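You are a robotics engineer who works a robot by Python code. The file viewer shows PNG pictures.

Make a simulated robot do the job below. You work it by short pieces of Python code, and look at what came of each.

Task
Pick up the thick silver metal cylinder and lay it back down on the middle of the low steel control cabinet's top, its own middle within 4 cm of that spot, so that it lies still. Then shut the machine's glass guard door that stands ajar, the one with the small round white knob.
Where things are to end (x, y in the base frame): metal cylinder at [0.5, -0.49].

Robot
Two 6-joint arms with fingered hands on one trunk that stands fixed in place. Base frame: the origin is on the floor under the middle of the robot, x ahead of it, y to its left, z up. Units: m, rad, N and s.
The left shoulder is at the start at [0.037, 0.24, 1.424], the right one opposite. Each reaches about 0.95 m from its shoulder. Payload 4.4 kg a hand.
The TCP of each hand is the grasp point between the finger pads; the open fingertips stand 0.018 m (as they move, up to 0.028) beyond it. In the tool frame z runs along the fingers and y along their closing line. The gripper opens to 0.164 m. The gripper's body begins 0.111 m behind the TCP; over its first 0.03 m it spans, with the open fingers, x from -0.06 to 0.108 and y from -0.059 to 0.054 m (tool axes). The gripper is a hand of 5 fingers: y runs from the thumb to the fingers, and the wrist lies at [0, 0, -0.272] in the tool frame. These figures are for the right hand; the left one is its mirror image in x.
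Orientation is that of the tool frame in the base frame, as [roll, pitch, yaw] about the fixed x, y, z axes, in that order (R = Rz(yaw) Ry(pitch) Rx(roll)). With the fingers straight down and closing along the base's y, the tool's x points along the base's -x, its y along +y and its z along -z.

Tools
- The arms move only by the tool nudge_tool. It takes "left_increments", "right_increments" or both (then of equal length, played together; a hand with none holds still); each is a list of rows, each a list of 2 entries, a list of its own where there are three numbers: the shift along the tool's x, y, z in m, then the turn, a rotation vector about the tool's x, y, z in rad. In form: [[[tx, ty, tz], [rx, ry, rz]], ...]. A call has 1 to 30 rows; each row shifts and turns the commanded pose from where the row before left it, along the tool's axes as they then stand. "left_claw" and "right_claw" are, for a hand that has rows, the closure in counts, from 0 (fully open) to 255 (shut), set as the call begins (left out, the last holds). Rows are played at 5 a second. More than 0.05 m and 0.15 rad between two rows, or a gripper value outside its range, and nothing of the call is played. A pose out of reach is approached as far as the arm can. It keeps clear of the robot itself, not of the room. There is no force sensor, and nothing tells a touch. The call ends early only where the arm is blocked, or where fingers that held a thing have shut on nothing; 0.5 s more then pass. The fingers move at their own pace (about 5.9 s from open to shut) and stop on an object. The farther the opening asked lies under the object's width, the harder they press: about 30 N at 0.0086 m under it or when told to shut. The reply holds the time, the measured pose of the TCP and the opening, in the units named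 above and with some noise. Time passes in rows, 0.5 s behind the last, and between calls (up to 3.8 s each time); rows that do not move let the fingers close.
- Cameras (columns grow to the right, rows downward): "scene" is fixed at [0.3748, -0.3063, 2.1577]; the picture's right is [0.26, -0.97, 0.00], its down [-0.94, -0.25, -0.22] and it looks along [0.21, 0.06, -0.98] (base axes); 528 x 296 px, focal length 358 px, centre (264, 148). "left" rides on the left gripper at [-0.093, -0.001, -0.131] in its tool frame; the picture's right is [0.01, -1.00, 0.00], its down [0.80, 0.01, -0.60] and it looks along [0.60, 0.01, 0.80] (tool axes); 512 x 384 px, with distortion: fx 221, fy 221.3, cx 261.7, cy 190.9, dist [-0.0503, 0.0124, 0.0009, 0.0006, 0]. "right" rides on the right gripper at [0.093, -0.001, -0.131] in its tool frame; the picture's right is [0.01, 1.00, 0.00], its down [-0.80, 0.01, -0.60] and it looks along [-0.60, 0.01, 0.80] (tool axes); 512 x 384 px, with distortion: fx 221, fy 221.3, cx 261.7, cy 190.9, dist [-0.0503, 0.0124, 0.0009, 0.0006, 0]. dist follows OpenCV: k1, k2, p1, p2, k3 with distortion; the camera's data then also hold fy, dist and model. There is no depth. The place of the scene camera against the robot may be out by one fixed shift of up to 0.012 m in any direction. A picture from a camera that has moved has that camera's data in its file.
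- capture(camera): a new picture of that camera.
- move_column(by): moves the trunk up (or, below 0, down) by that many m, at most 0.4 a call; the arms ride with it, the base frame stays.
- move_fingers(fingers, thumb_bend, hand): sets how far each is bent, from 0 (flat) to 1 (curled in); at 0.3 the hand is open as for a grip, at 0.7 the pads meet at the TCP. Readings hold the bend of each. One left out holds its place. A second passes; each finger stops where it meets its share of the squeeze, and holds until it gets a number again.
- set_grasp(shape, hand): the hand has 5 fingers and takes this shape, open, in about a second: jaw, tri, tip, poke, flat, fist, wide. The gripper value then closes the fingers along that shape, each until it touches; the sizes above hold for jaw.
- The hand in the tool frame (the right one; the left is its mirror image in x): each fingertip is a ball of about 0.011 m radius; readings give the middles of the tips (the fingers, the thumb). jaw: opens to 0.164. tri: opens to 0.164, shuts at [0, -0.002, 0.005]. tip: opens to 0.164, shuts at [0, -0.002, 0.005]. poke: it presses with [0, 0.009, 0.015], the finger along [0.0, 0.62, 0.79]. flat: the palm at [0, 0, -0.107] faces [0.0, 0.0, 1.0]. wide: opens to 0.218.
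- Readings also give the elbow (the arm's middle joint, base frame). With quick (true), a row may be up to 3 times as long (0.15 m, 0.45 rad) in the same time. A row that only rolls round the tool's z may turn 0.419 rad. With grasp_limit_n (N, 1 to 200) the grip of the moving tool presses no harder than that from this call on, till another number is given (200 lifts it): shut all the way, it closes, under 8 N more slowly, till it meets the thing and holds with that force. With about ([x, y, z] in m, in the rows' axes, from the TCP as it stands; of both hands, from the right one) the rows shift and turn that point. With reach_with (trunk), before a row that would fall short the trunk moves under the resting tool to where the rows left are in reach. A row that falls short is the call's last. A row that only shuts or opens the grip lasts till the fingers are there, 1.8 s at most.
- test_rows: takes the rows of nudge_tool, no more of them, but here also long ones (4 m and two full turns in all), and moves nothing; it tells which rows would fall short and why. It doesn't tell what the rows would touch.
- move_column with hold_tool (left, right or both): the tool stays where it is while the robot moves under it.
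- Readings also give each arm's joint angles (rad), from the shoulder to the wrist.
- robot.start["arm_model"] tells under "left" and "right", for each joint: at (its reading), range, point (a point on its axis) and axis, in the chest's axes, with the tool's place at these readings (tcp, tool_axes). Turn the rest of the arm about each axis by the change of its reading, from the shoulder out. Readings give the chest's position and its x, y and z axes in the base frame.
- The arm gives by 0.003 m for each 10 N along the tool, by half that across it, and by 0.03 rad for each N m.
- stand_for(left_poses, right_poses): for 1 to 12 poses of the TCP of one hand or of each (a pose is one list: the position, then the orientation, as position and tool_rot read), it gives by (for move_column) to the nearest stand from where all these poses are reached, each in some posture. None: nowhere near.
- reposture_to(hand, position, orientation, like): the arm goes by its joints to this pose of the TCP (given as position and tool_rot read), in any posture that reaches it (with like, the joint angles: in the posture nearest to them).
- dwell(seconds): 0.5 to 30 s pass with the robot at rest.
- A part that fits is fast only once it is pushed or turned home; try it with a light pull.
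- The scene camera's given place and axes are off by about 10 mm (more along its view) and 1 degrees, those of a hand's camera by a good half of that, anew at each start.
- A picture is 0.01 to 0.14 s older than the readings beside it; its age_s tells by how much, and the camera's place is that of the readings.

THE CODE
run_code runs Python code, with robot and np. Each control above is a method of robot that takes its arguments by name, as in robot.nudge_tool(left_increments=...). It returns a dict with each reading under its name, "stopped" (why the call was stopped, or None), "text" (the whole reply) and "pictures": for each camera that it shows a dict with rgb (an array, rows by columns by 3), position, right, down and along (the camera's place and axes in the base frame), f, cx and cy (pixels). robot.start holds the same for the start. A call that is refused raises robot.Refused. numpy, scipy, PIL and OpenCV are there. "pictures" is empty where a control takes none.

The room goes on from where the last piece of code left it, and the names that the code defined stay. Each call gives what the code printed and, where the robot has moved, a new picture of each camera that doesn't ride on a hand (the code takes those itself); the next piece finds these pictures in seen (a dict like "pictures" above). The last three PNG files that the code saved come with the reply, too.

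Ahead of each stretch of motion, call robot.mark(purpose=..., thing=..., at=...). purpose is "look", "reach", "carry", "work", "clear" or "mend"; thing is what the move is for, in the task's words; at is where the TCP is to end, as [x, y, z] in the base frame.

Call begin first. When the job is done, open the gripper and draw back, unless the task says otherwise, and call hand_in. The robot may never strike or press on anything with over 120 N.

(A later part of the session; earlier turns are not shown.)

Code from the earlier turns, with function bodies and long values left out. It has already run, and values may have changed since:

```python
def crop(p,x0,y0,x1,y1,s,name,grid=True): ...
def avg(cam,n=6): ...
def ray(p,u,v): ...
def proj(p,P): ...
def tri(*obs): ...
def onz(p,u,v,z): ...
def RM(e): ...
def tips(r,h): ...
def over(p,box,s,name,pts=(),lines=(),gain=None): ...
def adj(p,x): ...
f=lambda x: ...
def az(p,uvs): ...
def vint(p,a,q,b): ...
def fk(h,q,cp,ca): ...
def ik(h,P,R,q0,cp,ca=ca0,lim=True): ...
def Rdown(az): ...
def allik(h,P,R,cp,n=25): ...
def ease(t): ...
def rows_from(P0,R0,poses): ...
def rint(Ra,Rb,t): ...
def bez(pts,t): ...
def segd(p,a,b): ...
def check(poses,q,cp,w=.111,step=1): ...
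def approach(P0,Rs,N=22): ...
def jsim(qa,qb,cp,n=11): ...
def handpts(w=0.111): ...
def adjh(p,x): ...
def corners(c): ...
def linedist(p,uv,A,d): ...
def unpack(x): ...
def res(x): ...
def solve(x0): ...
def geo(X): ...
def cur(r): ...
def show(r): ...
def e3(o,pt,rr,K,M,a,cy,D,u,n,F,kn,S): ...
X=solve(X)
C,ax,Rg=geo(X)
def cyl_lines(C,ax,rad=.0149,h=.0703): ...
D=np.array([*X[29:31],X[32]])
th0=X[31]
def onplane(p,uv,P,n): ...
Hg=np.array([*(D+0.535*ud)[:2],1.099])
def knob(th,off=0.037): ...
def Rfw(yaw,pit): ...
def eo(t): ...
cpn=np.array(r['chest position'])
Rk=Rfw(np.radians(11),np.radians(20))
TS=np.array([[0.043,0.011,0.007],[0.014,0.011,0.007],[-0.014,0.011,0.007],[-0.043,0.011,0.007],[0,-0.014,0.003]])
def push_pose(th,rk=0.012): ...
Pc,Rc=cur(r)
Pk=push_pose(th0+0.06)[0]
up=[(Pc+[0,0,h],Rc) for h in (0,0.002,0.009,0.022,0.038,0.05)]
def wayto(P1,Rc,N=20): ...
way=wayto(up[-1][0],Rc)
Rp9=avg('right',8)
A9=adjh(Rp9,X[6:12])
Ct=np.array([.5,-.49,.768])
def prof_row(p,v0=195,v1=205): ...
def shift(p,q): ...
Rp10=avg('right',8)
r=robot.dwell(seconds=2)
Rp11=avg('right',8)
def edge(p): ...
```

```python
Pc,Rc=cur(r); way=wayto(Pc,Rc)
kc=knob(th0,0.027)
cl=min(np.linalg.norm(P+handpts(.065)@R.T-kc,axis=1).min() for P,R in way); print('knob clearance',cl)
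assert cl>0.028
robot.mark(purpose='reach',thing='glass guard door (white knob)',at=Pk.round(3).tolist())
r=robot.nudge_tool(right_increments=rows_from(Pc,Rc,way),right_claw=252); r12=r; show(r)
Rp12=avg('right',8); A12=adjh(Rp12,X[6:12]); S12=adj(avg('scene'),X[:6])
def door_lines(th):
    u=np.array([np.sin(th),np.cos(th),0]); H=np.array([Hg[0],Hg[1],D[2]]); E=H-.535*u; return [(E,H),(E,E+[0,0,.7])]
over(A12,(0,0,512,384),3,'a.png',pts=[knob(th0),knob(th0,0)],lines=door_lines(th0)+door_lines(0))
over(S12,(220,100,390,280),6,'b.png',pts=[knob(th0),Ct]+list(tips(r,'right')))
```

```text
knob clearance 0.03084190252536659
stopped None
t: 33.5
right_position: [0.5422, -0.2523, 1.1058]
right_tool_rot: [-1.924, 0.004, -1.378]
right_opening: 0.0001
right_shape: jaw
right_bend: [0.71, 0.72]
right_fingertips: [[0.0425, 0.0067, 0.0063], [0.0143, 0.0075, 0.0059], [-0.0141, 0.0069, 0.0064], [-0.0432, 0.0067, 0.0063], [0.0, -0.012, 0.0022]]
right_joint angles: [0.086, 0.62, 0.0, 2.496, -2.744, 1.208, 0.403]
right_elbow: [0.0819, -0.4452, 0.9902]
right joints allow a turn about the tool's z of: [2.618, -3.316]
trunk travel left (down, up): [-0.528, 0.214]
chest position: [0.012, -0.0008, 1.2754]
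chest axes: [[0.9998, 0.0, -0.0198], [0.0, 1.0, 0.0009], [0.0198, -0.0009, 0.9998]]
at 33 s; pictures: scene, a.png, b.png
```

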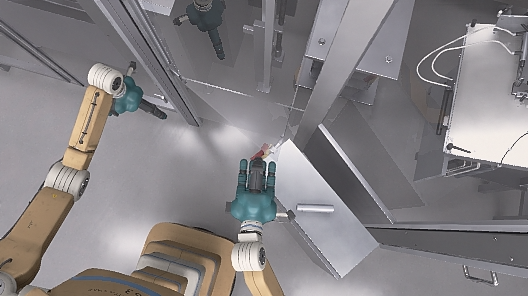

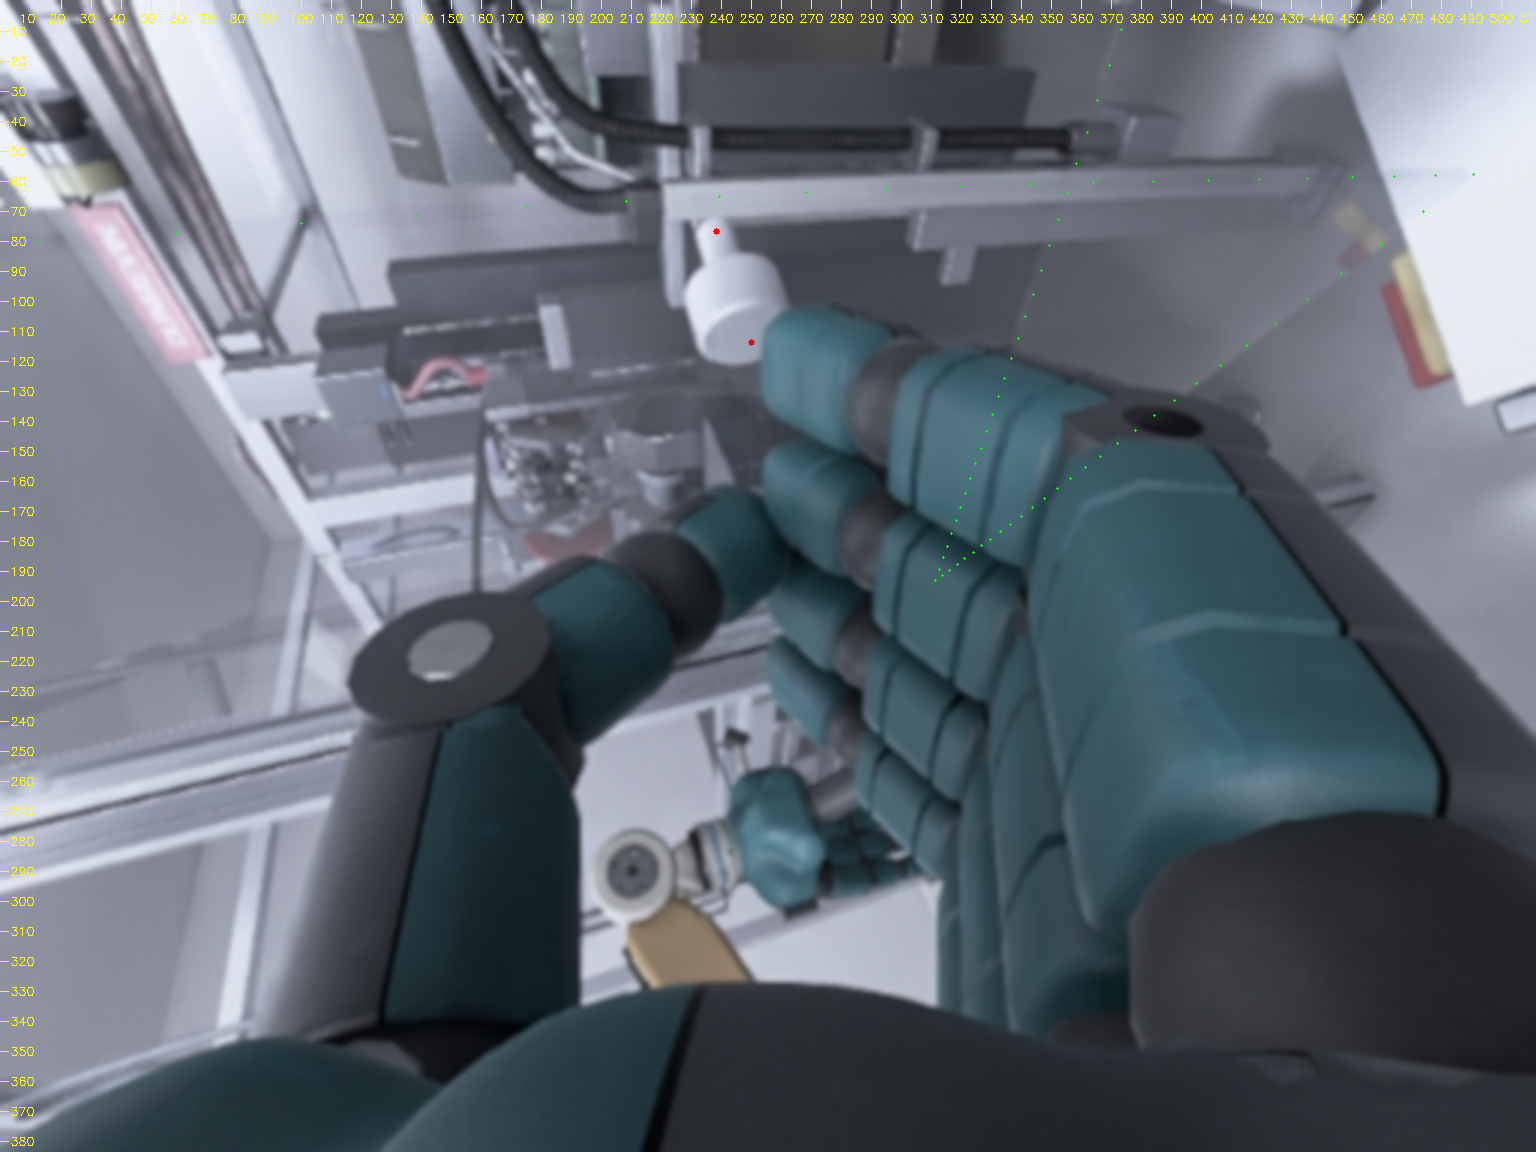

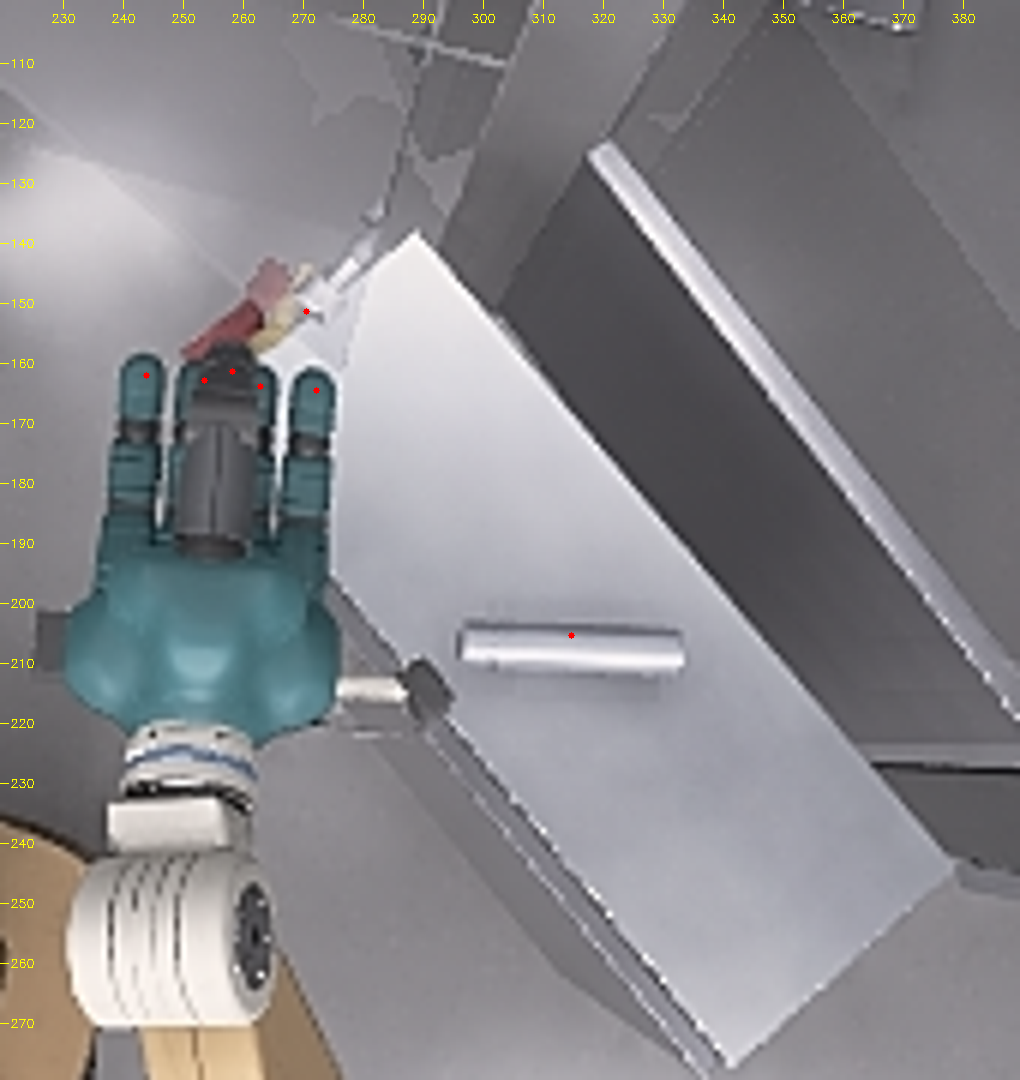

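```python
TS=np.array(r['right_fingertips'])
Pc,Rc=cur(r); N=24
ths=[(th0+.06)+(0.02-th0-.06)*ease((i+1)/N) for i in range(N)]
off=Pc-push_pose(th0+.06)[0]
poses=[(push_pose(t)[0]+off*max(0,1-(i+1)/4),rint(Rc,Rk,min(1,(i+1)/4))) for i,t in enumerate(ths)]
robot.mark(purpose='work',thing='glass guard door (white knob)',at=push_pose(0)[0].round(3).tolist())
r=robot.nudge_tool(right_increments=rows_from(Pc,Rc,poses)); r13=r; show(r); print(poses[-1][0])
Rp13=avg('right',8); A13=adjh(Rp13,X[6:12]); S13=adj(avg('scene'),X[:6])
over(A13,(0,0,512,384),3,'a.png',pts=[knob(.02),knob(.02,0)],lines=door_lines(0.02))
over(S13,(150,20,350,180),7,'b.png',pts=[knob(.02)],lines=door_lines(0.02))
```

```text
stopped None
t: 38.7
right_position: [0.7805, -0.3364, 1.1039]
right_tool_rot: [-1.914, -0.002, -1.376]
right_opening: 0.0001
right_shape: jaw
right_bend: [0.71, 0.71]
right_fingertips: [[0.0425, 0.0067, 0.0063], [0.0143, 0.0075, 0.0059], [-0.0141, 0.0069, 0.0064], [-0.0432, 0.0067, 0.0063], [0.0, -0.012, 0.0022]]
right_joint angles: [0.548, 0.623, 0.0, 1.625, -2.484, 0.887, 0.021]
right_elbow: [0.2317, -0.4244, 1.0509]
right joints allow a turn about the tool's z of: [2.967, -2.967]
trunk travel left (down, up): [-0.528, 0.214]
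chest position: [0.0138, -0.0009, 1.2751]
chest axes: [[0.9998, 0.0, -0.0214], [0.0, 1.0, 0.0011], [0.0214, -0.0011, 0.9998]]
[ 0.78069718 -0.33810618  1.10293151]
at 39 s; pictures: scene, a.png, b.png
```

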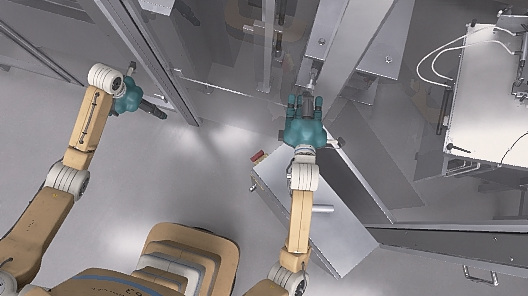

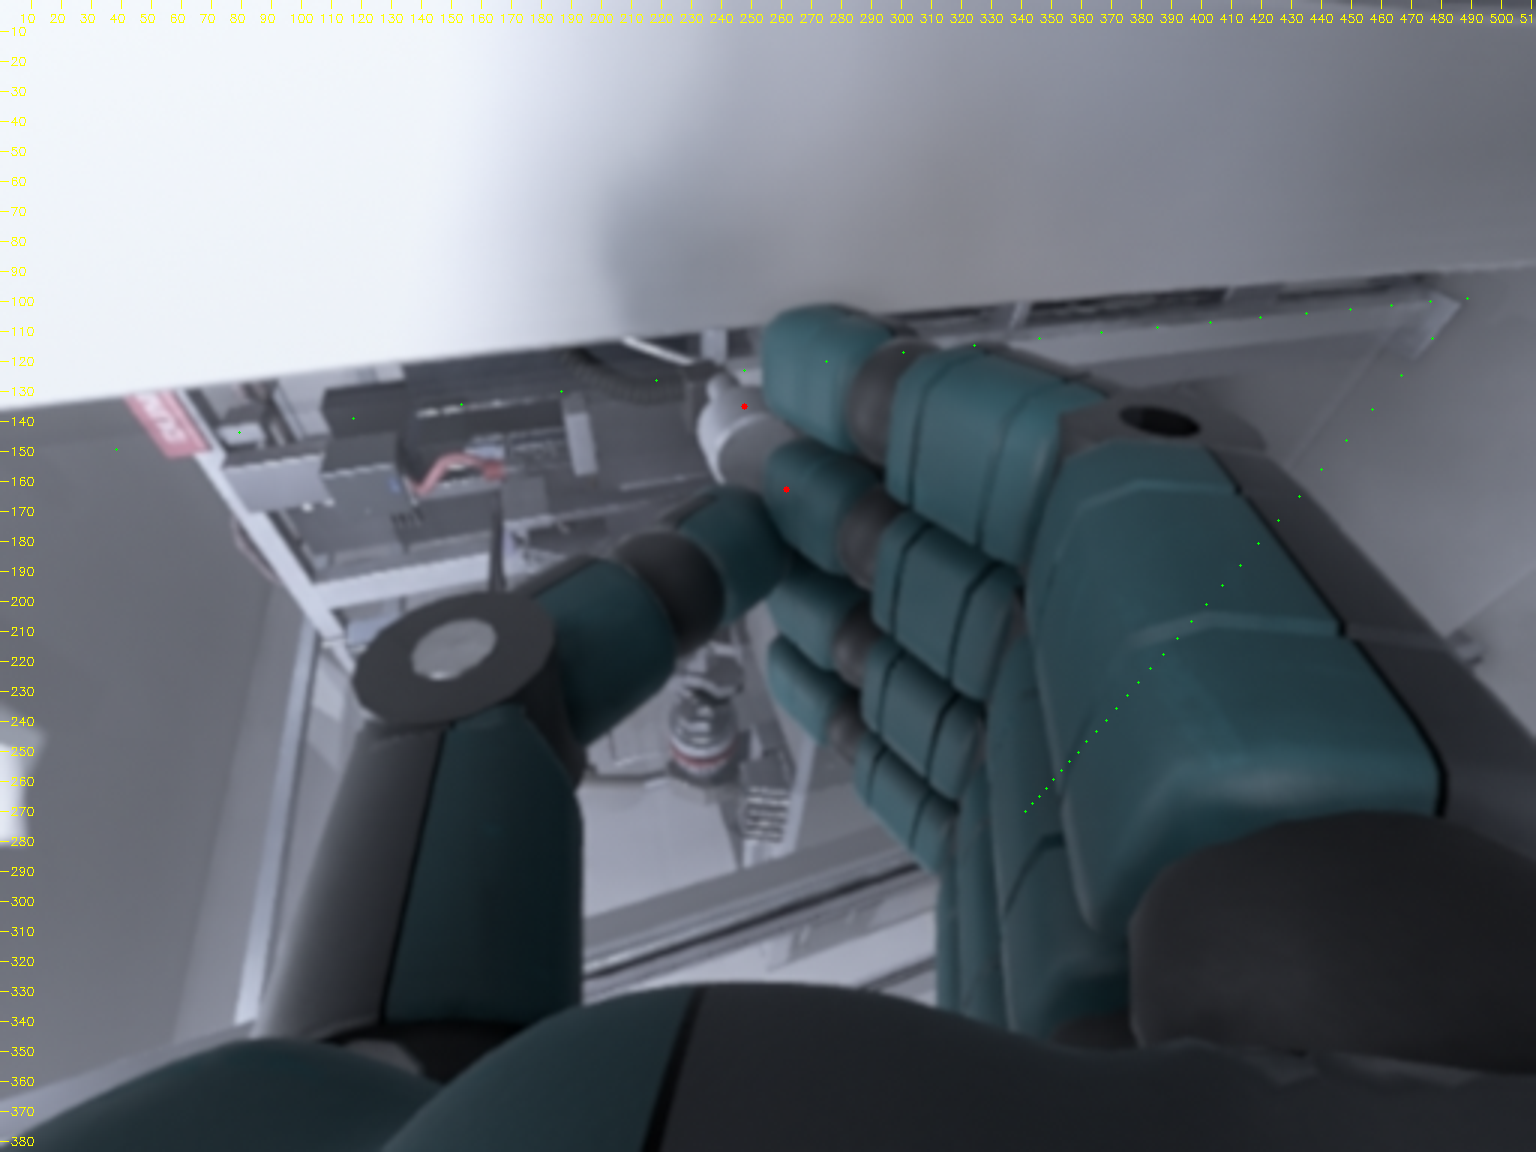

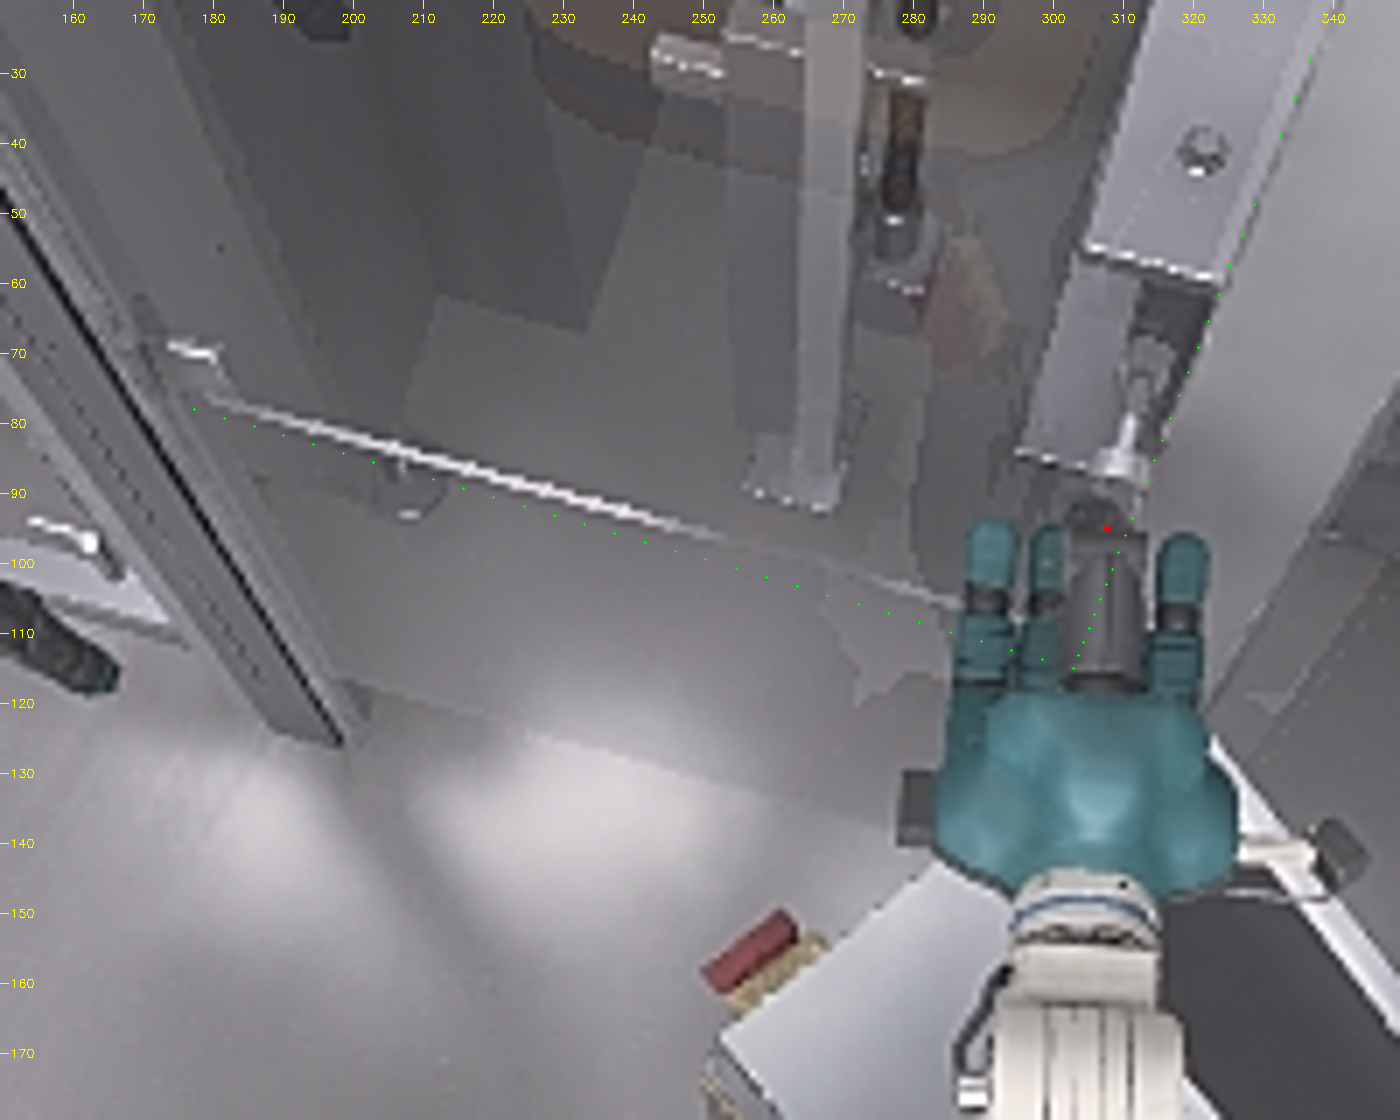

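```python
S13=adj(avg('scene',14),X[:6])
over(A13,(215,105,285,175),12,'a.png',pts=[knob(-.02),knob(-.02,0)])
over(S13,(260,55,335,125),14,'b.png',pts=[knob(-.02),knob(-.02,0)],gain=(60,1.8))
over(S13,(160,0,290,110),9,'c.png',gain=(60,2.2))
print(tri((A13,252,152),(S13,309,88)))
for th in (.02,.01,0,-.01,-.02,-.03):
    u=np.array([np.sin(th),np.cos(th),0]);n=np.array([-u[1],u[0],0]);T=tips(r,'left')[4]
    print(th,knob(th).round(3),proj(A13,[knob(th),knob(th,0)]).round(1).tolist(),proj(S13,[knob(th),knob(th,0)]).round(1).tolist(),'mirror thumb',proj(S13,T-2*((T-Hg)@n)*n).round(1))
```

```text
(array([ 0.8185, -0.3382,  1.1009]), [0.0021, 0.0021])
0.02 [ 0.798 -0.341  1.099] [[261.6, 162.6], [247.6, 134.7]] [[307.7, 94.9], [310.8, 84.3]] mirror thumb [[197.3  25.2]]
0.01 [ 0.803 -0.342  1.099] [[259.4, 157.8], [245.9, 131.3]] [[308.2, 93.4], [311.2, 82.8]] mirror thumb [[196.4  24.8]]
0 [ 0.808 -0.342  1.099] [[257.3, 153.3], [244.3, 128.1]] [[308.7, 91.9], [311.6, 81.3]] mirror thumb [[195.5  24.4]]
-0.01 [ 0.813 -0.343  1.099] [[255.3, 148.9], [242.7, 125.1]] [[309.3, 90.4], [312.0, 79.8]] mirror thumb [[194.7  24. ]]
-0.02 [ 0.818 -0.343  1.099] [[253.3, 144.8], [241.2, 122.2]] [[309.8, 89.0], [312.4, 78.3]] mirror thumb [[193.8  23.6]]
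-0.03 [ 0.824 -0.343  1.099] [[251.4, 140.9], [239.7, 119.5]] [[310.2, 87.5], [312.8, 76.8]] mirror thumb [[192.9  23.2]]
at 39 s; pictures: a.png, b.png, c.png
```

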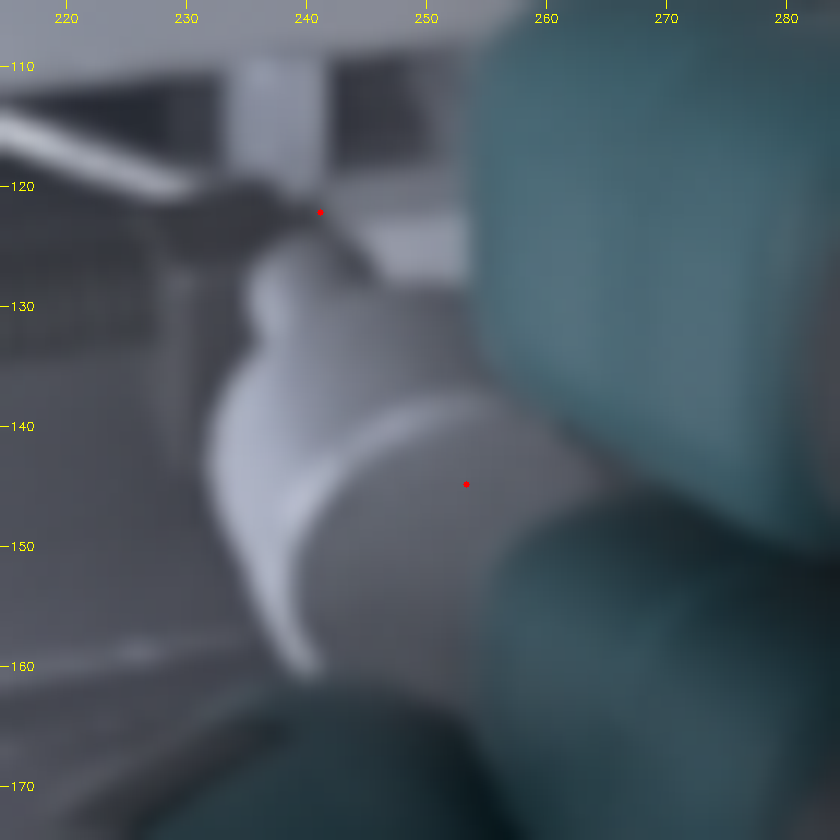

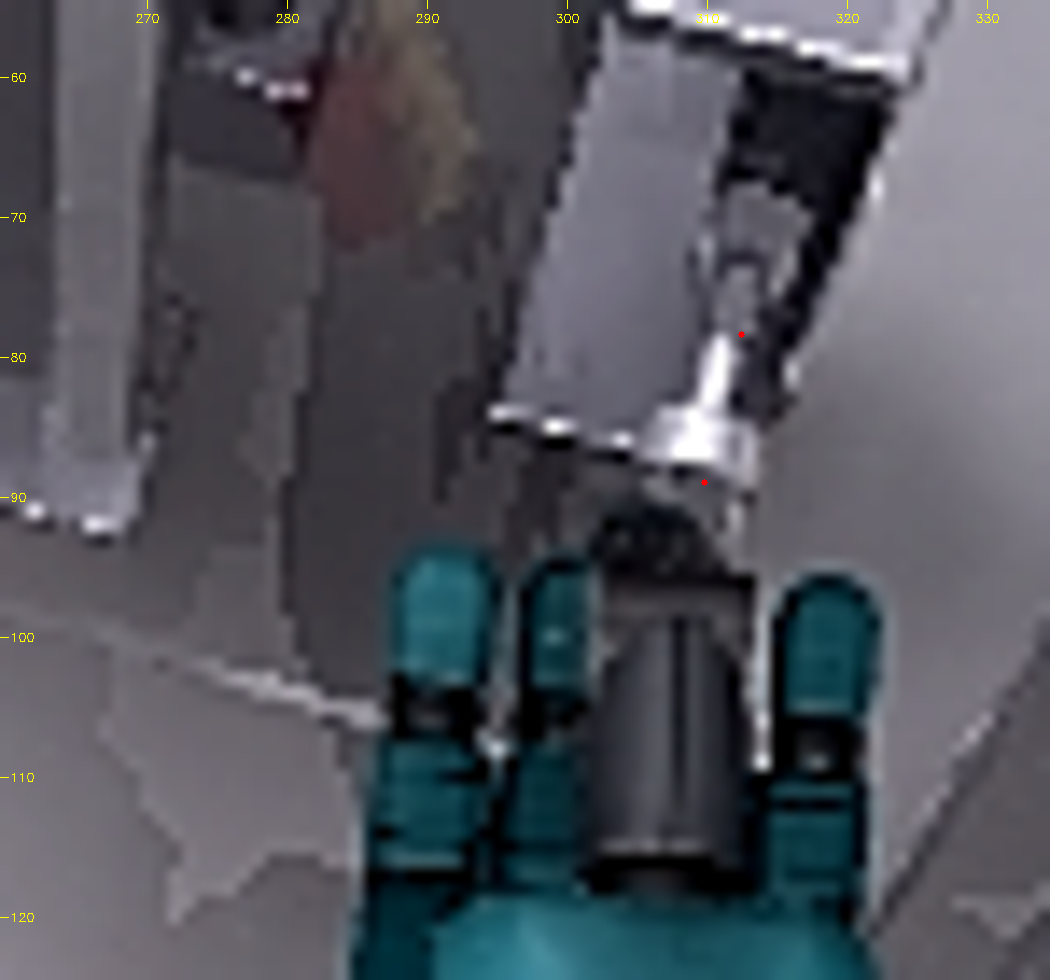

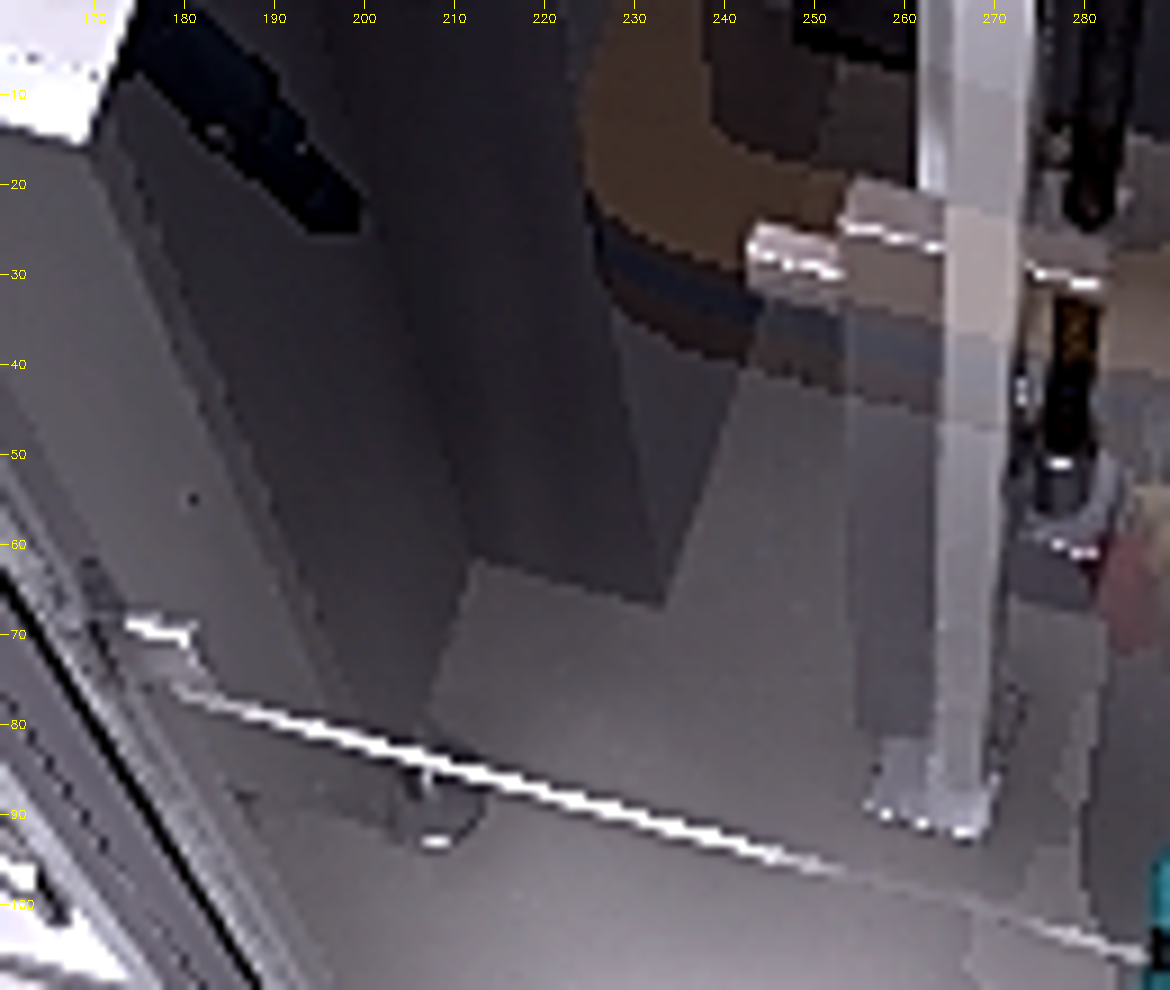

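```python
Pc,Rc=cur(r); Pe=np.array([0.802,-0.3355,1.105]); N=6
robot.mark(purpose='work',thing='glass guard door (white knob)',at=Pe.tolist())
r=robot.nudge_tool(right_increments=rows_from(Pc,Rc,[(Pc+(Pe-Pc)*ease((i+1)/N),Rc) for i in range(N)])); r14=r; show(r)
Rp14=avg('right',8); A14=adjh(Rp14,X[6:12]); S14=adj(avg('scene',14),X[:6]); KF=np.array([.8175,-.338,1.101])
over(A14,(200,95,320,215),8,'a.png',pts=[KF])
over(S14,(260,55,335,125),14,'b.png',pts=[knob(-.02),knob(-.02,0)],gain=(60,1.8))
over(S14,(160,0,290,110),9,'c.png',gain=(60,2.2))
```

```text
stopped None
t: 40.2
right_position: [0.7941, -0.3368, 1.1089]
right_tool_rot: [-1.914, -0.003, -1.378]
right_opening: 0.0001
right_shape: jaw
right_bend: [0.72, 0.75]
right_fingertips: [[0.0428, 0.0063, 0.0056], [0.0142, 0.0057, 0.0061], [-0.0138, 0.0056, 0.0059], [-0.0428, 0.0054, 0.0048], [-0.0005, -0.0072, 0.0004]]
right_joint angles: [0.595, 0.602, 0.0, 1.55, -2.478, 0.873, -0.017]
right_elbow: [0.2453, -0.4212, 1.0602]
right joints allow a turn about the tool's z of: [2.967, -2.967]
trunk travel left (down, up): [-0.528, 0.214]
chest position: [0.0079, -0.0008, 1.2755]
chest axes: [[0.9999, -0.0003, -0.0172], [0.0003, 1.0, 0.0005], [0.0172, -0.0005, 0.9999]]
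at 40 s; pictures: scene, a.png, b.png, c.png
```

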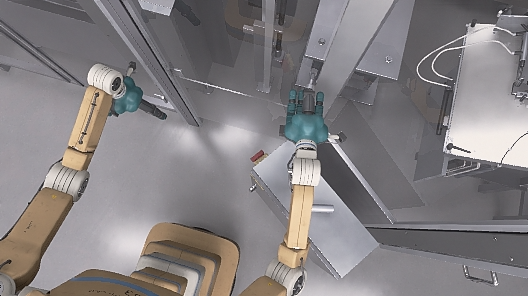

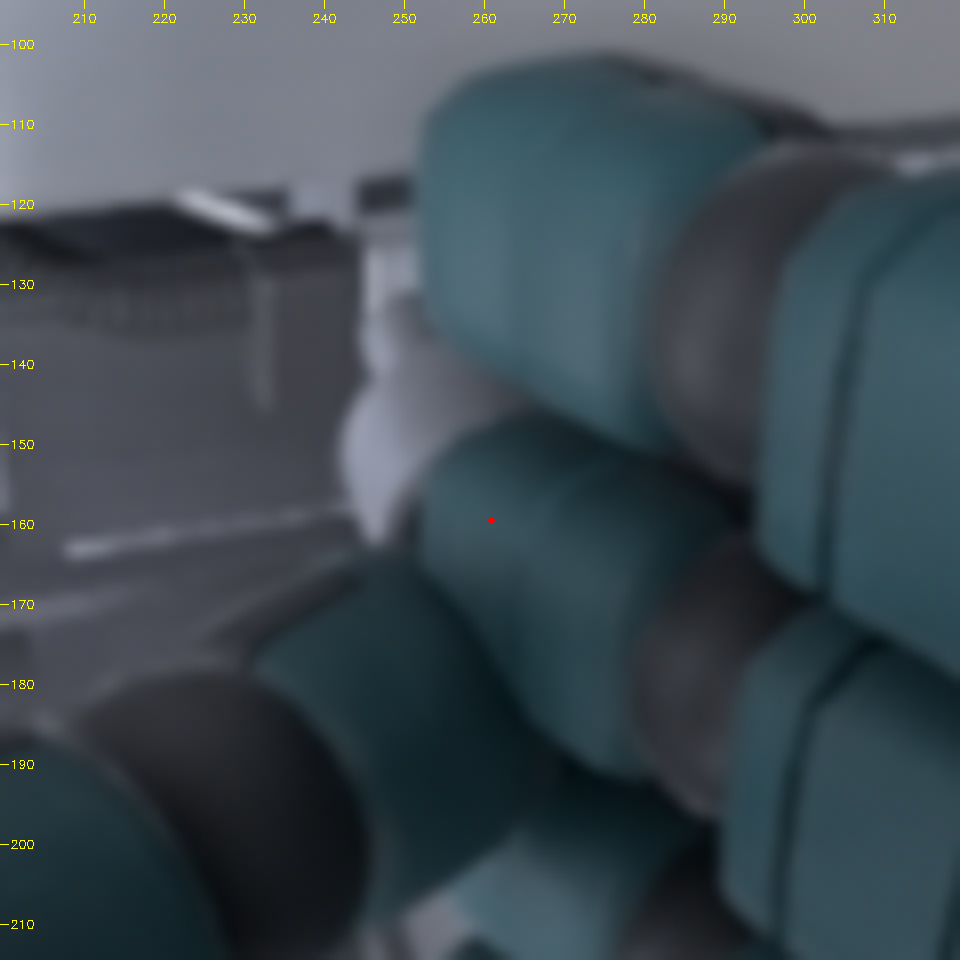

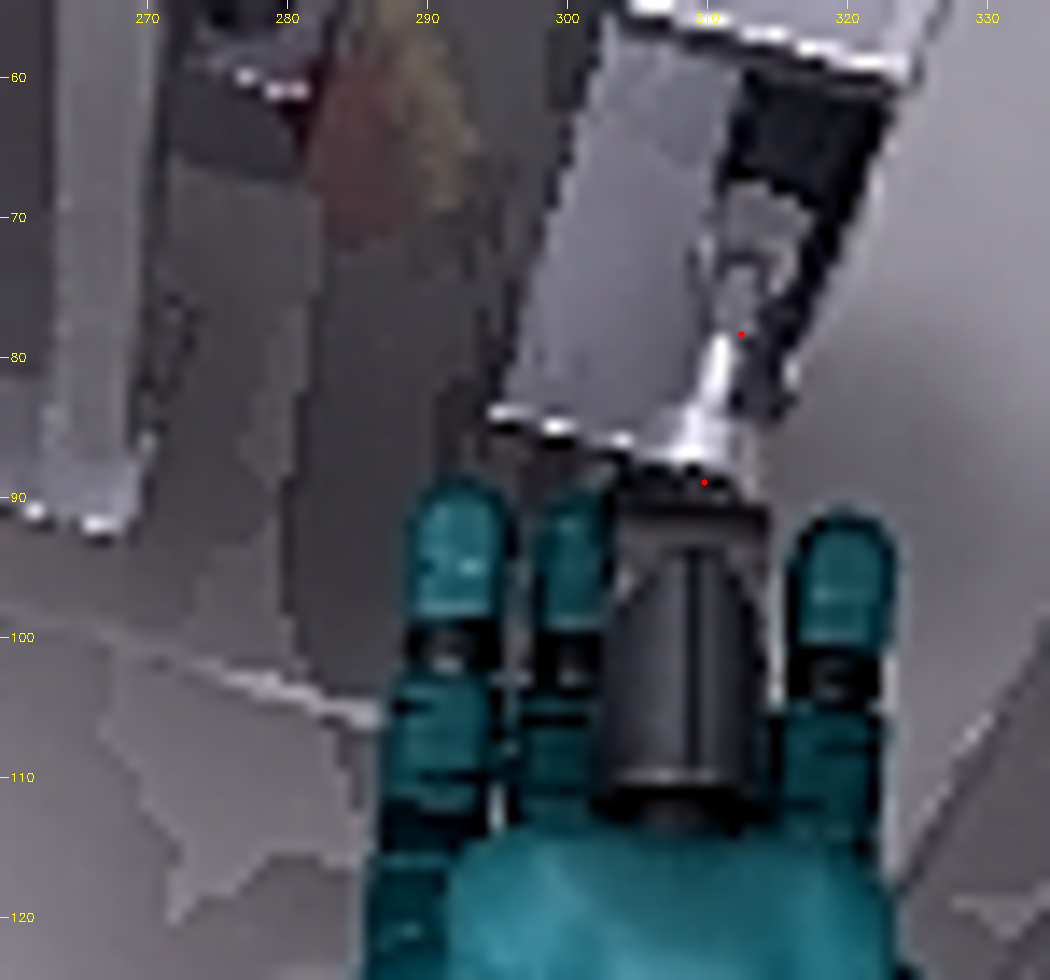

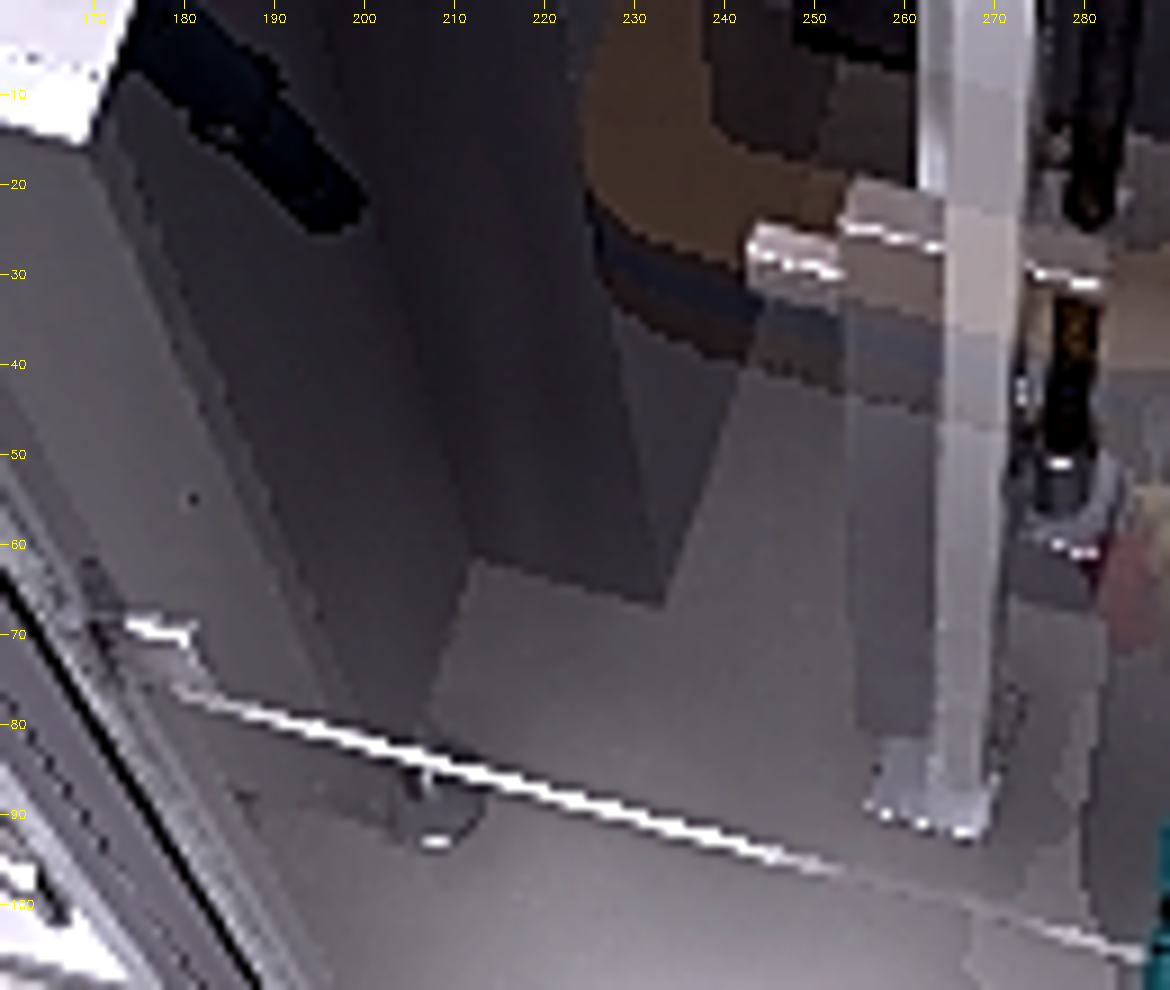

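```python
Pc,Rc=cur(r); Pe=np.array([0.62,-0.35,1.14]); N=14
robot.mark(purpose='clear',thing='glass guard door (white knob)',at=Pe.tolist())
r=robot.nudge_tool(right_increments=rows_from(Pc,Rc,[(Pc+(Pe-Pc)*ease((i+1)/N),Rc) for i in range(N)]),right_claw=0)
r=robot.dwell(seconds=2.5); show(r)
S15=adj(avg('scene',14),X[:6]); A15=adjh(avg('right',8),X[6:12])
over(S15,(160,40,390,290),5,'a.png',pts=[Ct])
over(S15,(260,55,335,125),14,'b.png',pts=[knob(-.02),knob(-.02,0)],gain=(60,1.8))
over(A15,(0,0,512,384),2,'c.png',pts=[KF])
print('cyl centre earlier',onz(S12,314.5,207.6,.768))
```

```text
stopped None
t: 46.1
right_position: [0.6282, -0.3492, 1.1357]
right_tool_rot: [-1.916, -0.003, -1.377]
right_opening: 0.1634
right_shape: jaw
right_bend: [0.3, 0.28]
right_fingertips: [[0.0434, 0.0929, 0.0062], [0.0145, 0.0931, 0.007], [-0.0142, 0.0931, 0.0067], [-0.0428, 0.0934, 0.0067], [0.0006, -0.0968, 0.0037]]
right_joint angles: [0.192, 1.044, 0.0, 2.15, -2.45, 0.862, 0.497]
right_elbow: [0.1063, -0.5464, 1.107]
trunk travel left (down, up): [-0.528, 0.214]
chest position: [0.0125, -0.0017, 1.2757]
chest axes: [[0.9998, 0.0, -0.0202], [0.0, 1.0, 0.0017], [0.0202, -0.0017, 0.9998]]
cyl centre earlier [ 0.4917 -0.4914  0.768 ]
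at 46 s; pictures: scene, a.png, b.png, c.png
```

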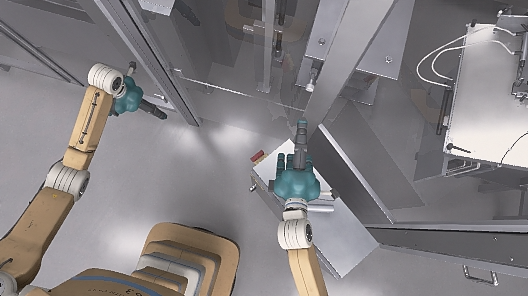

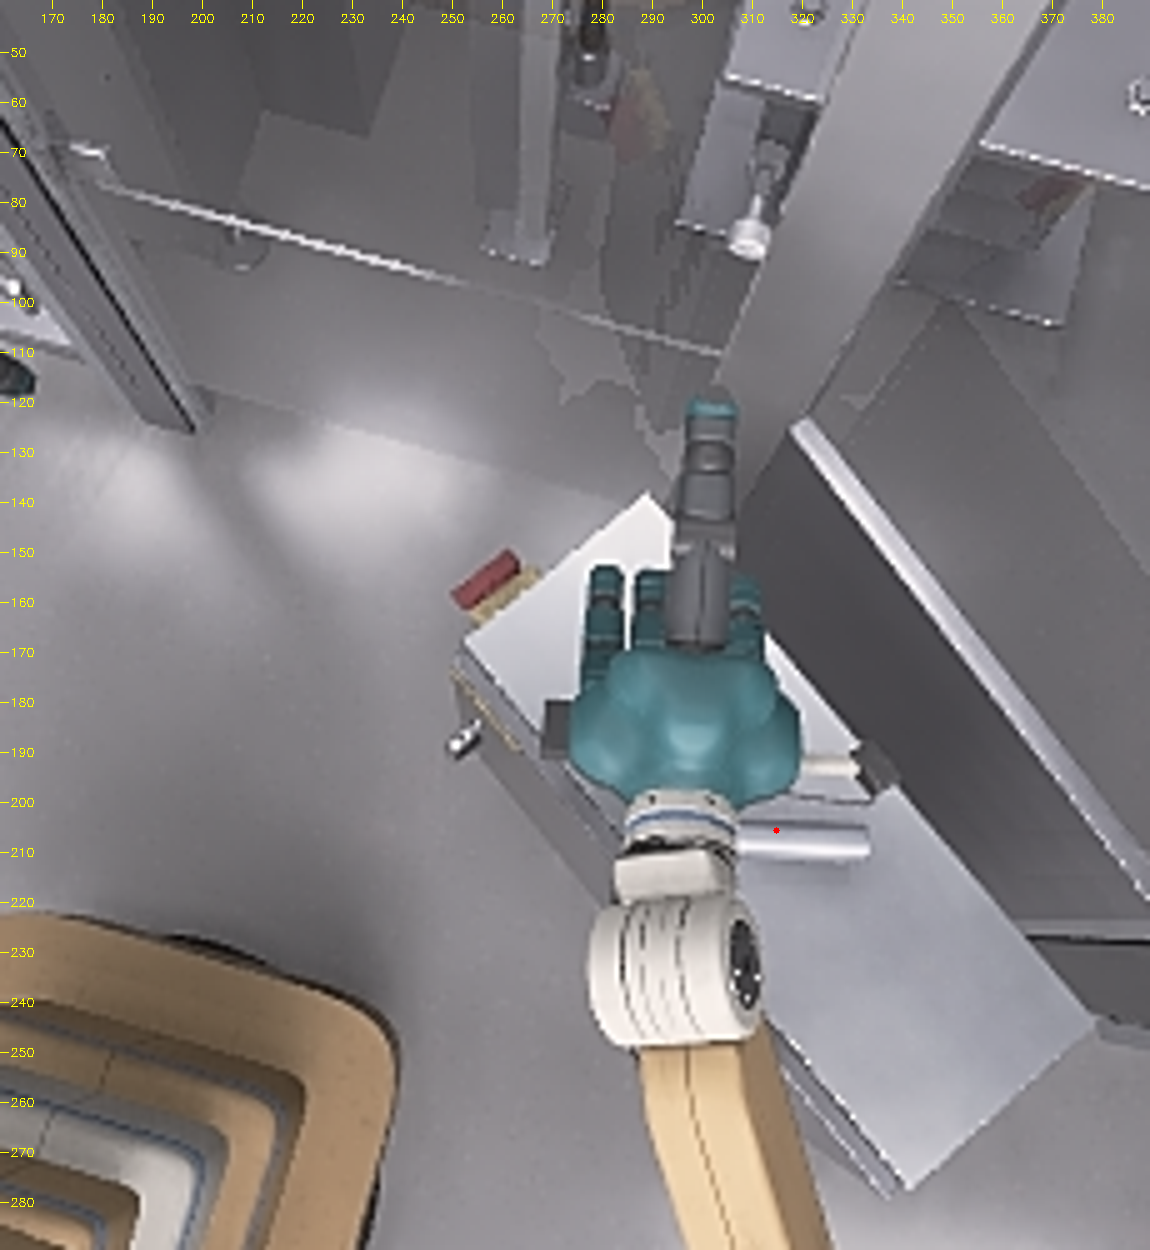

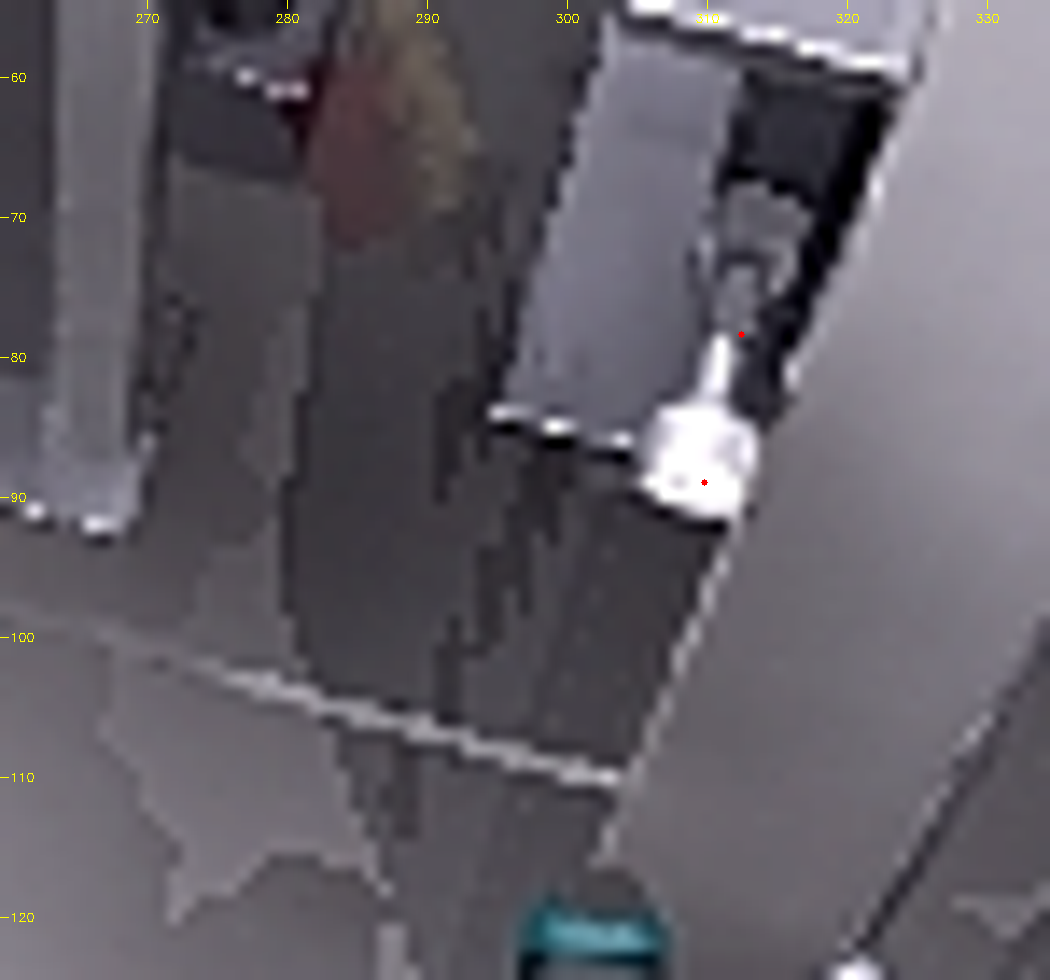

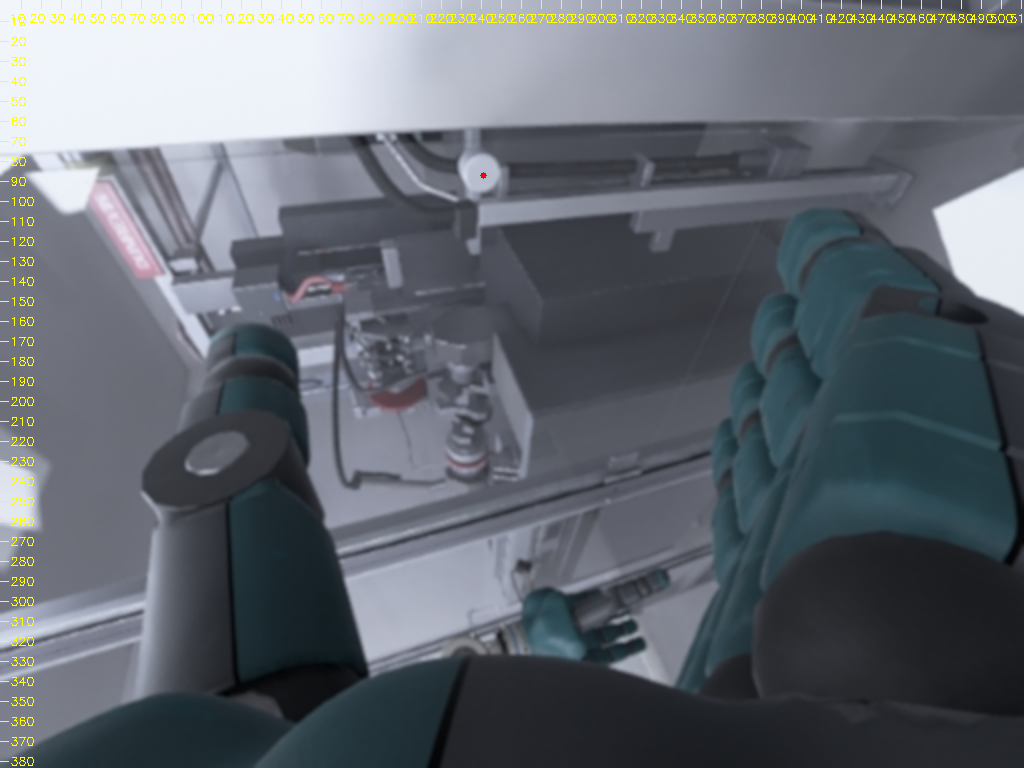

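Request:
hand_in()

```text
Handed in.
```

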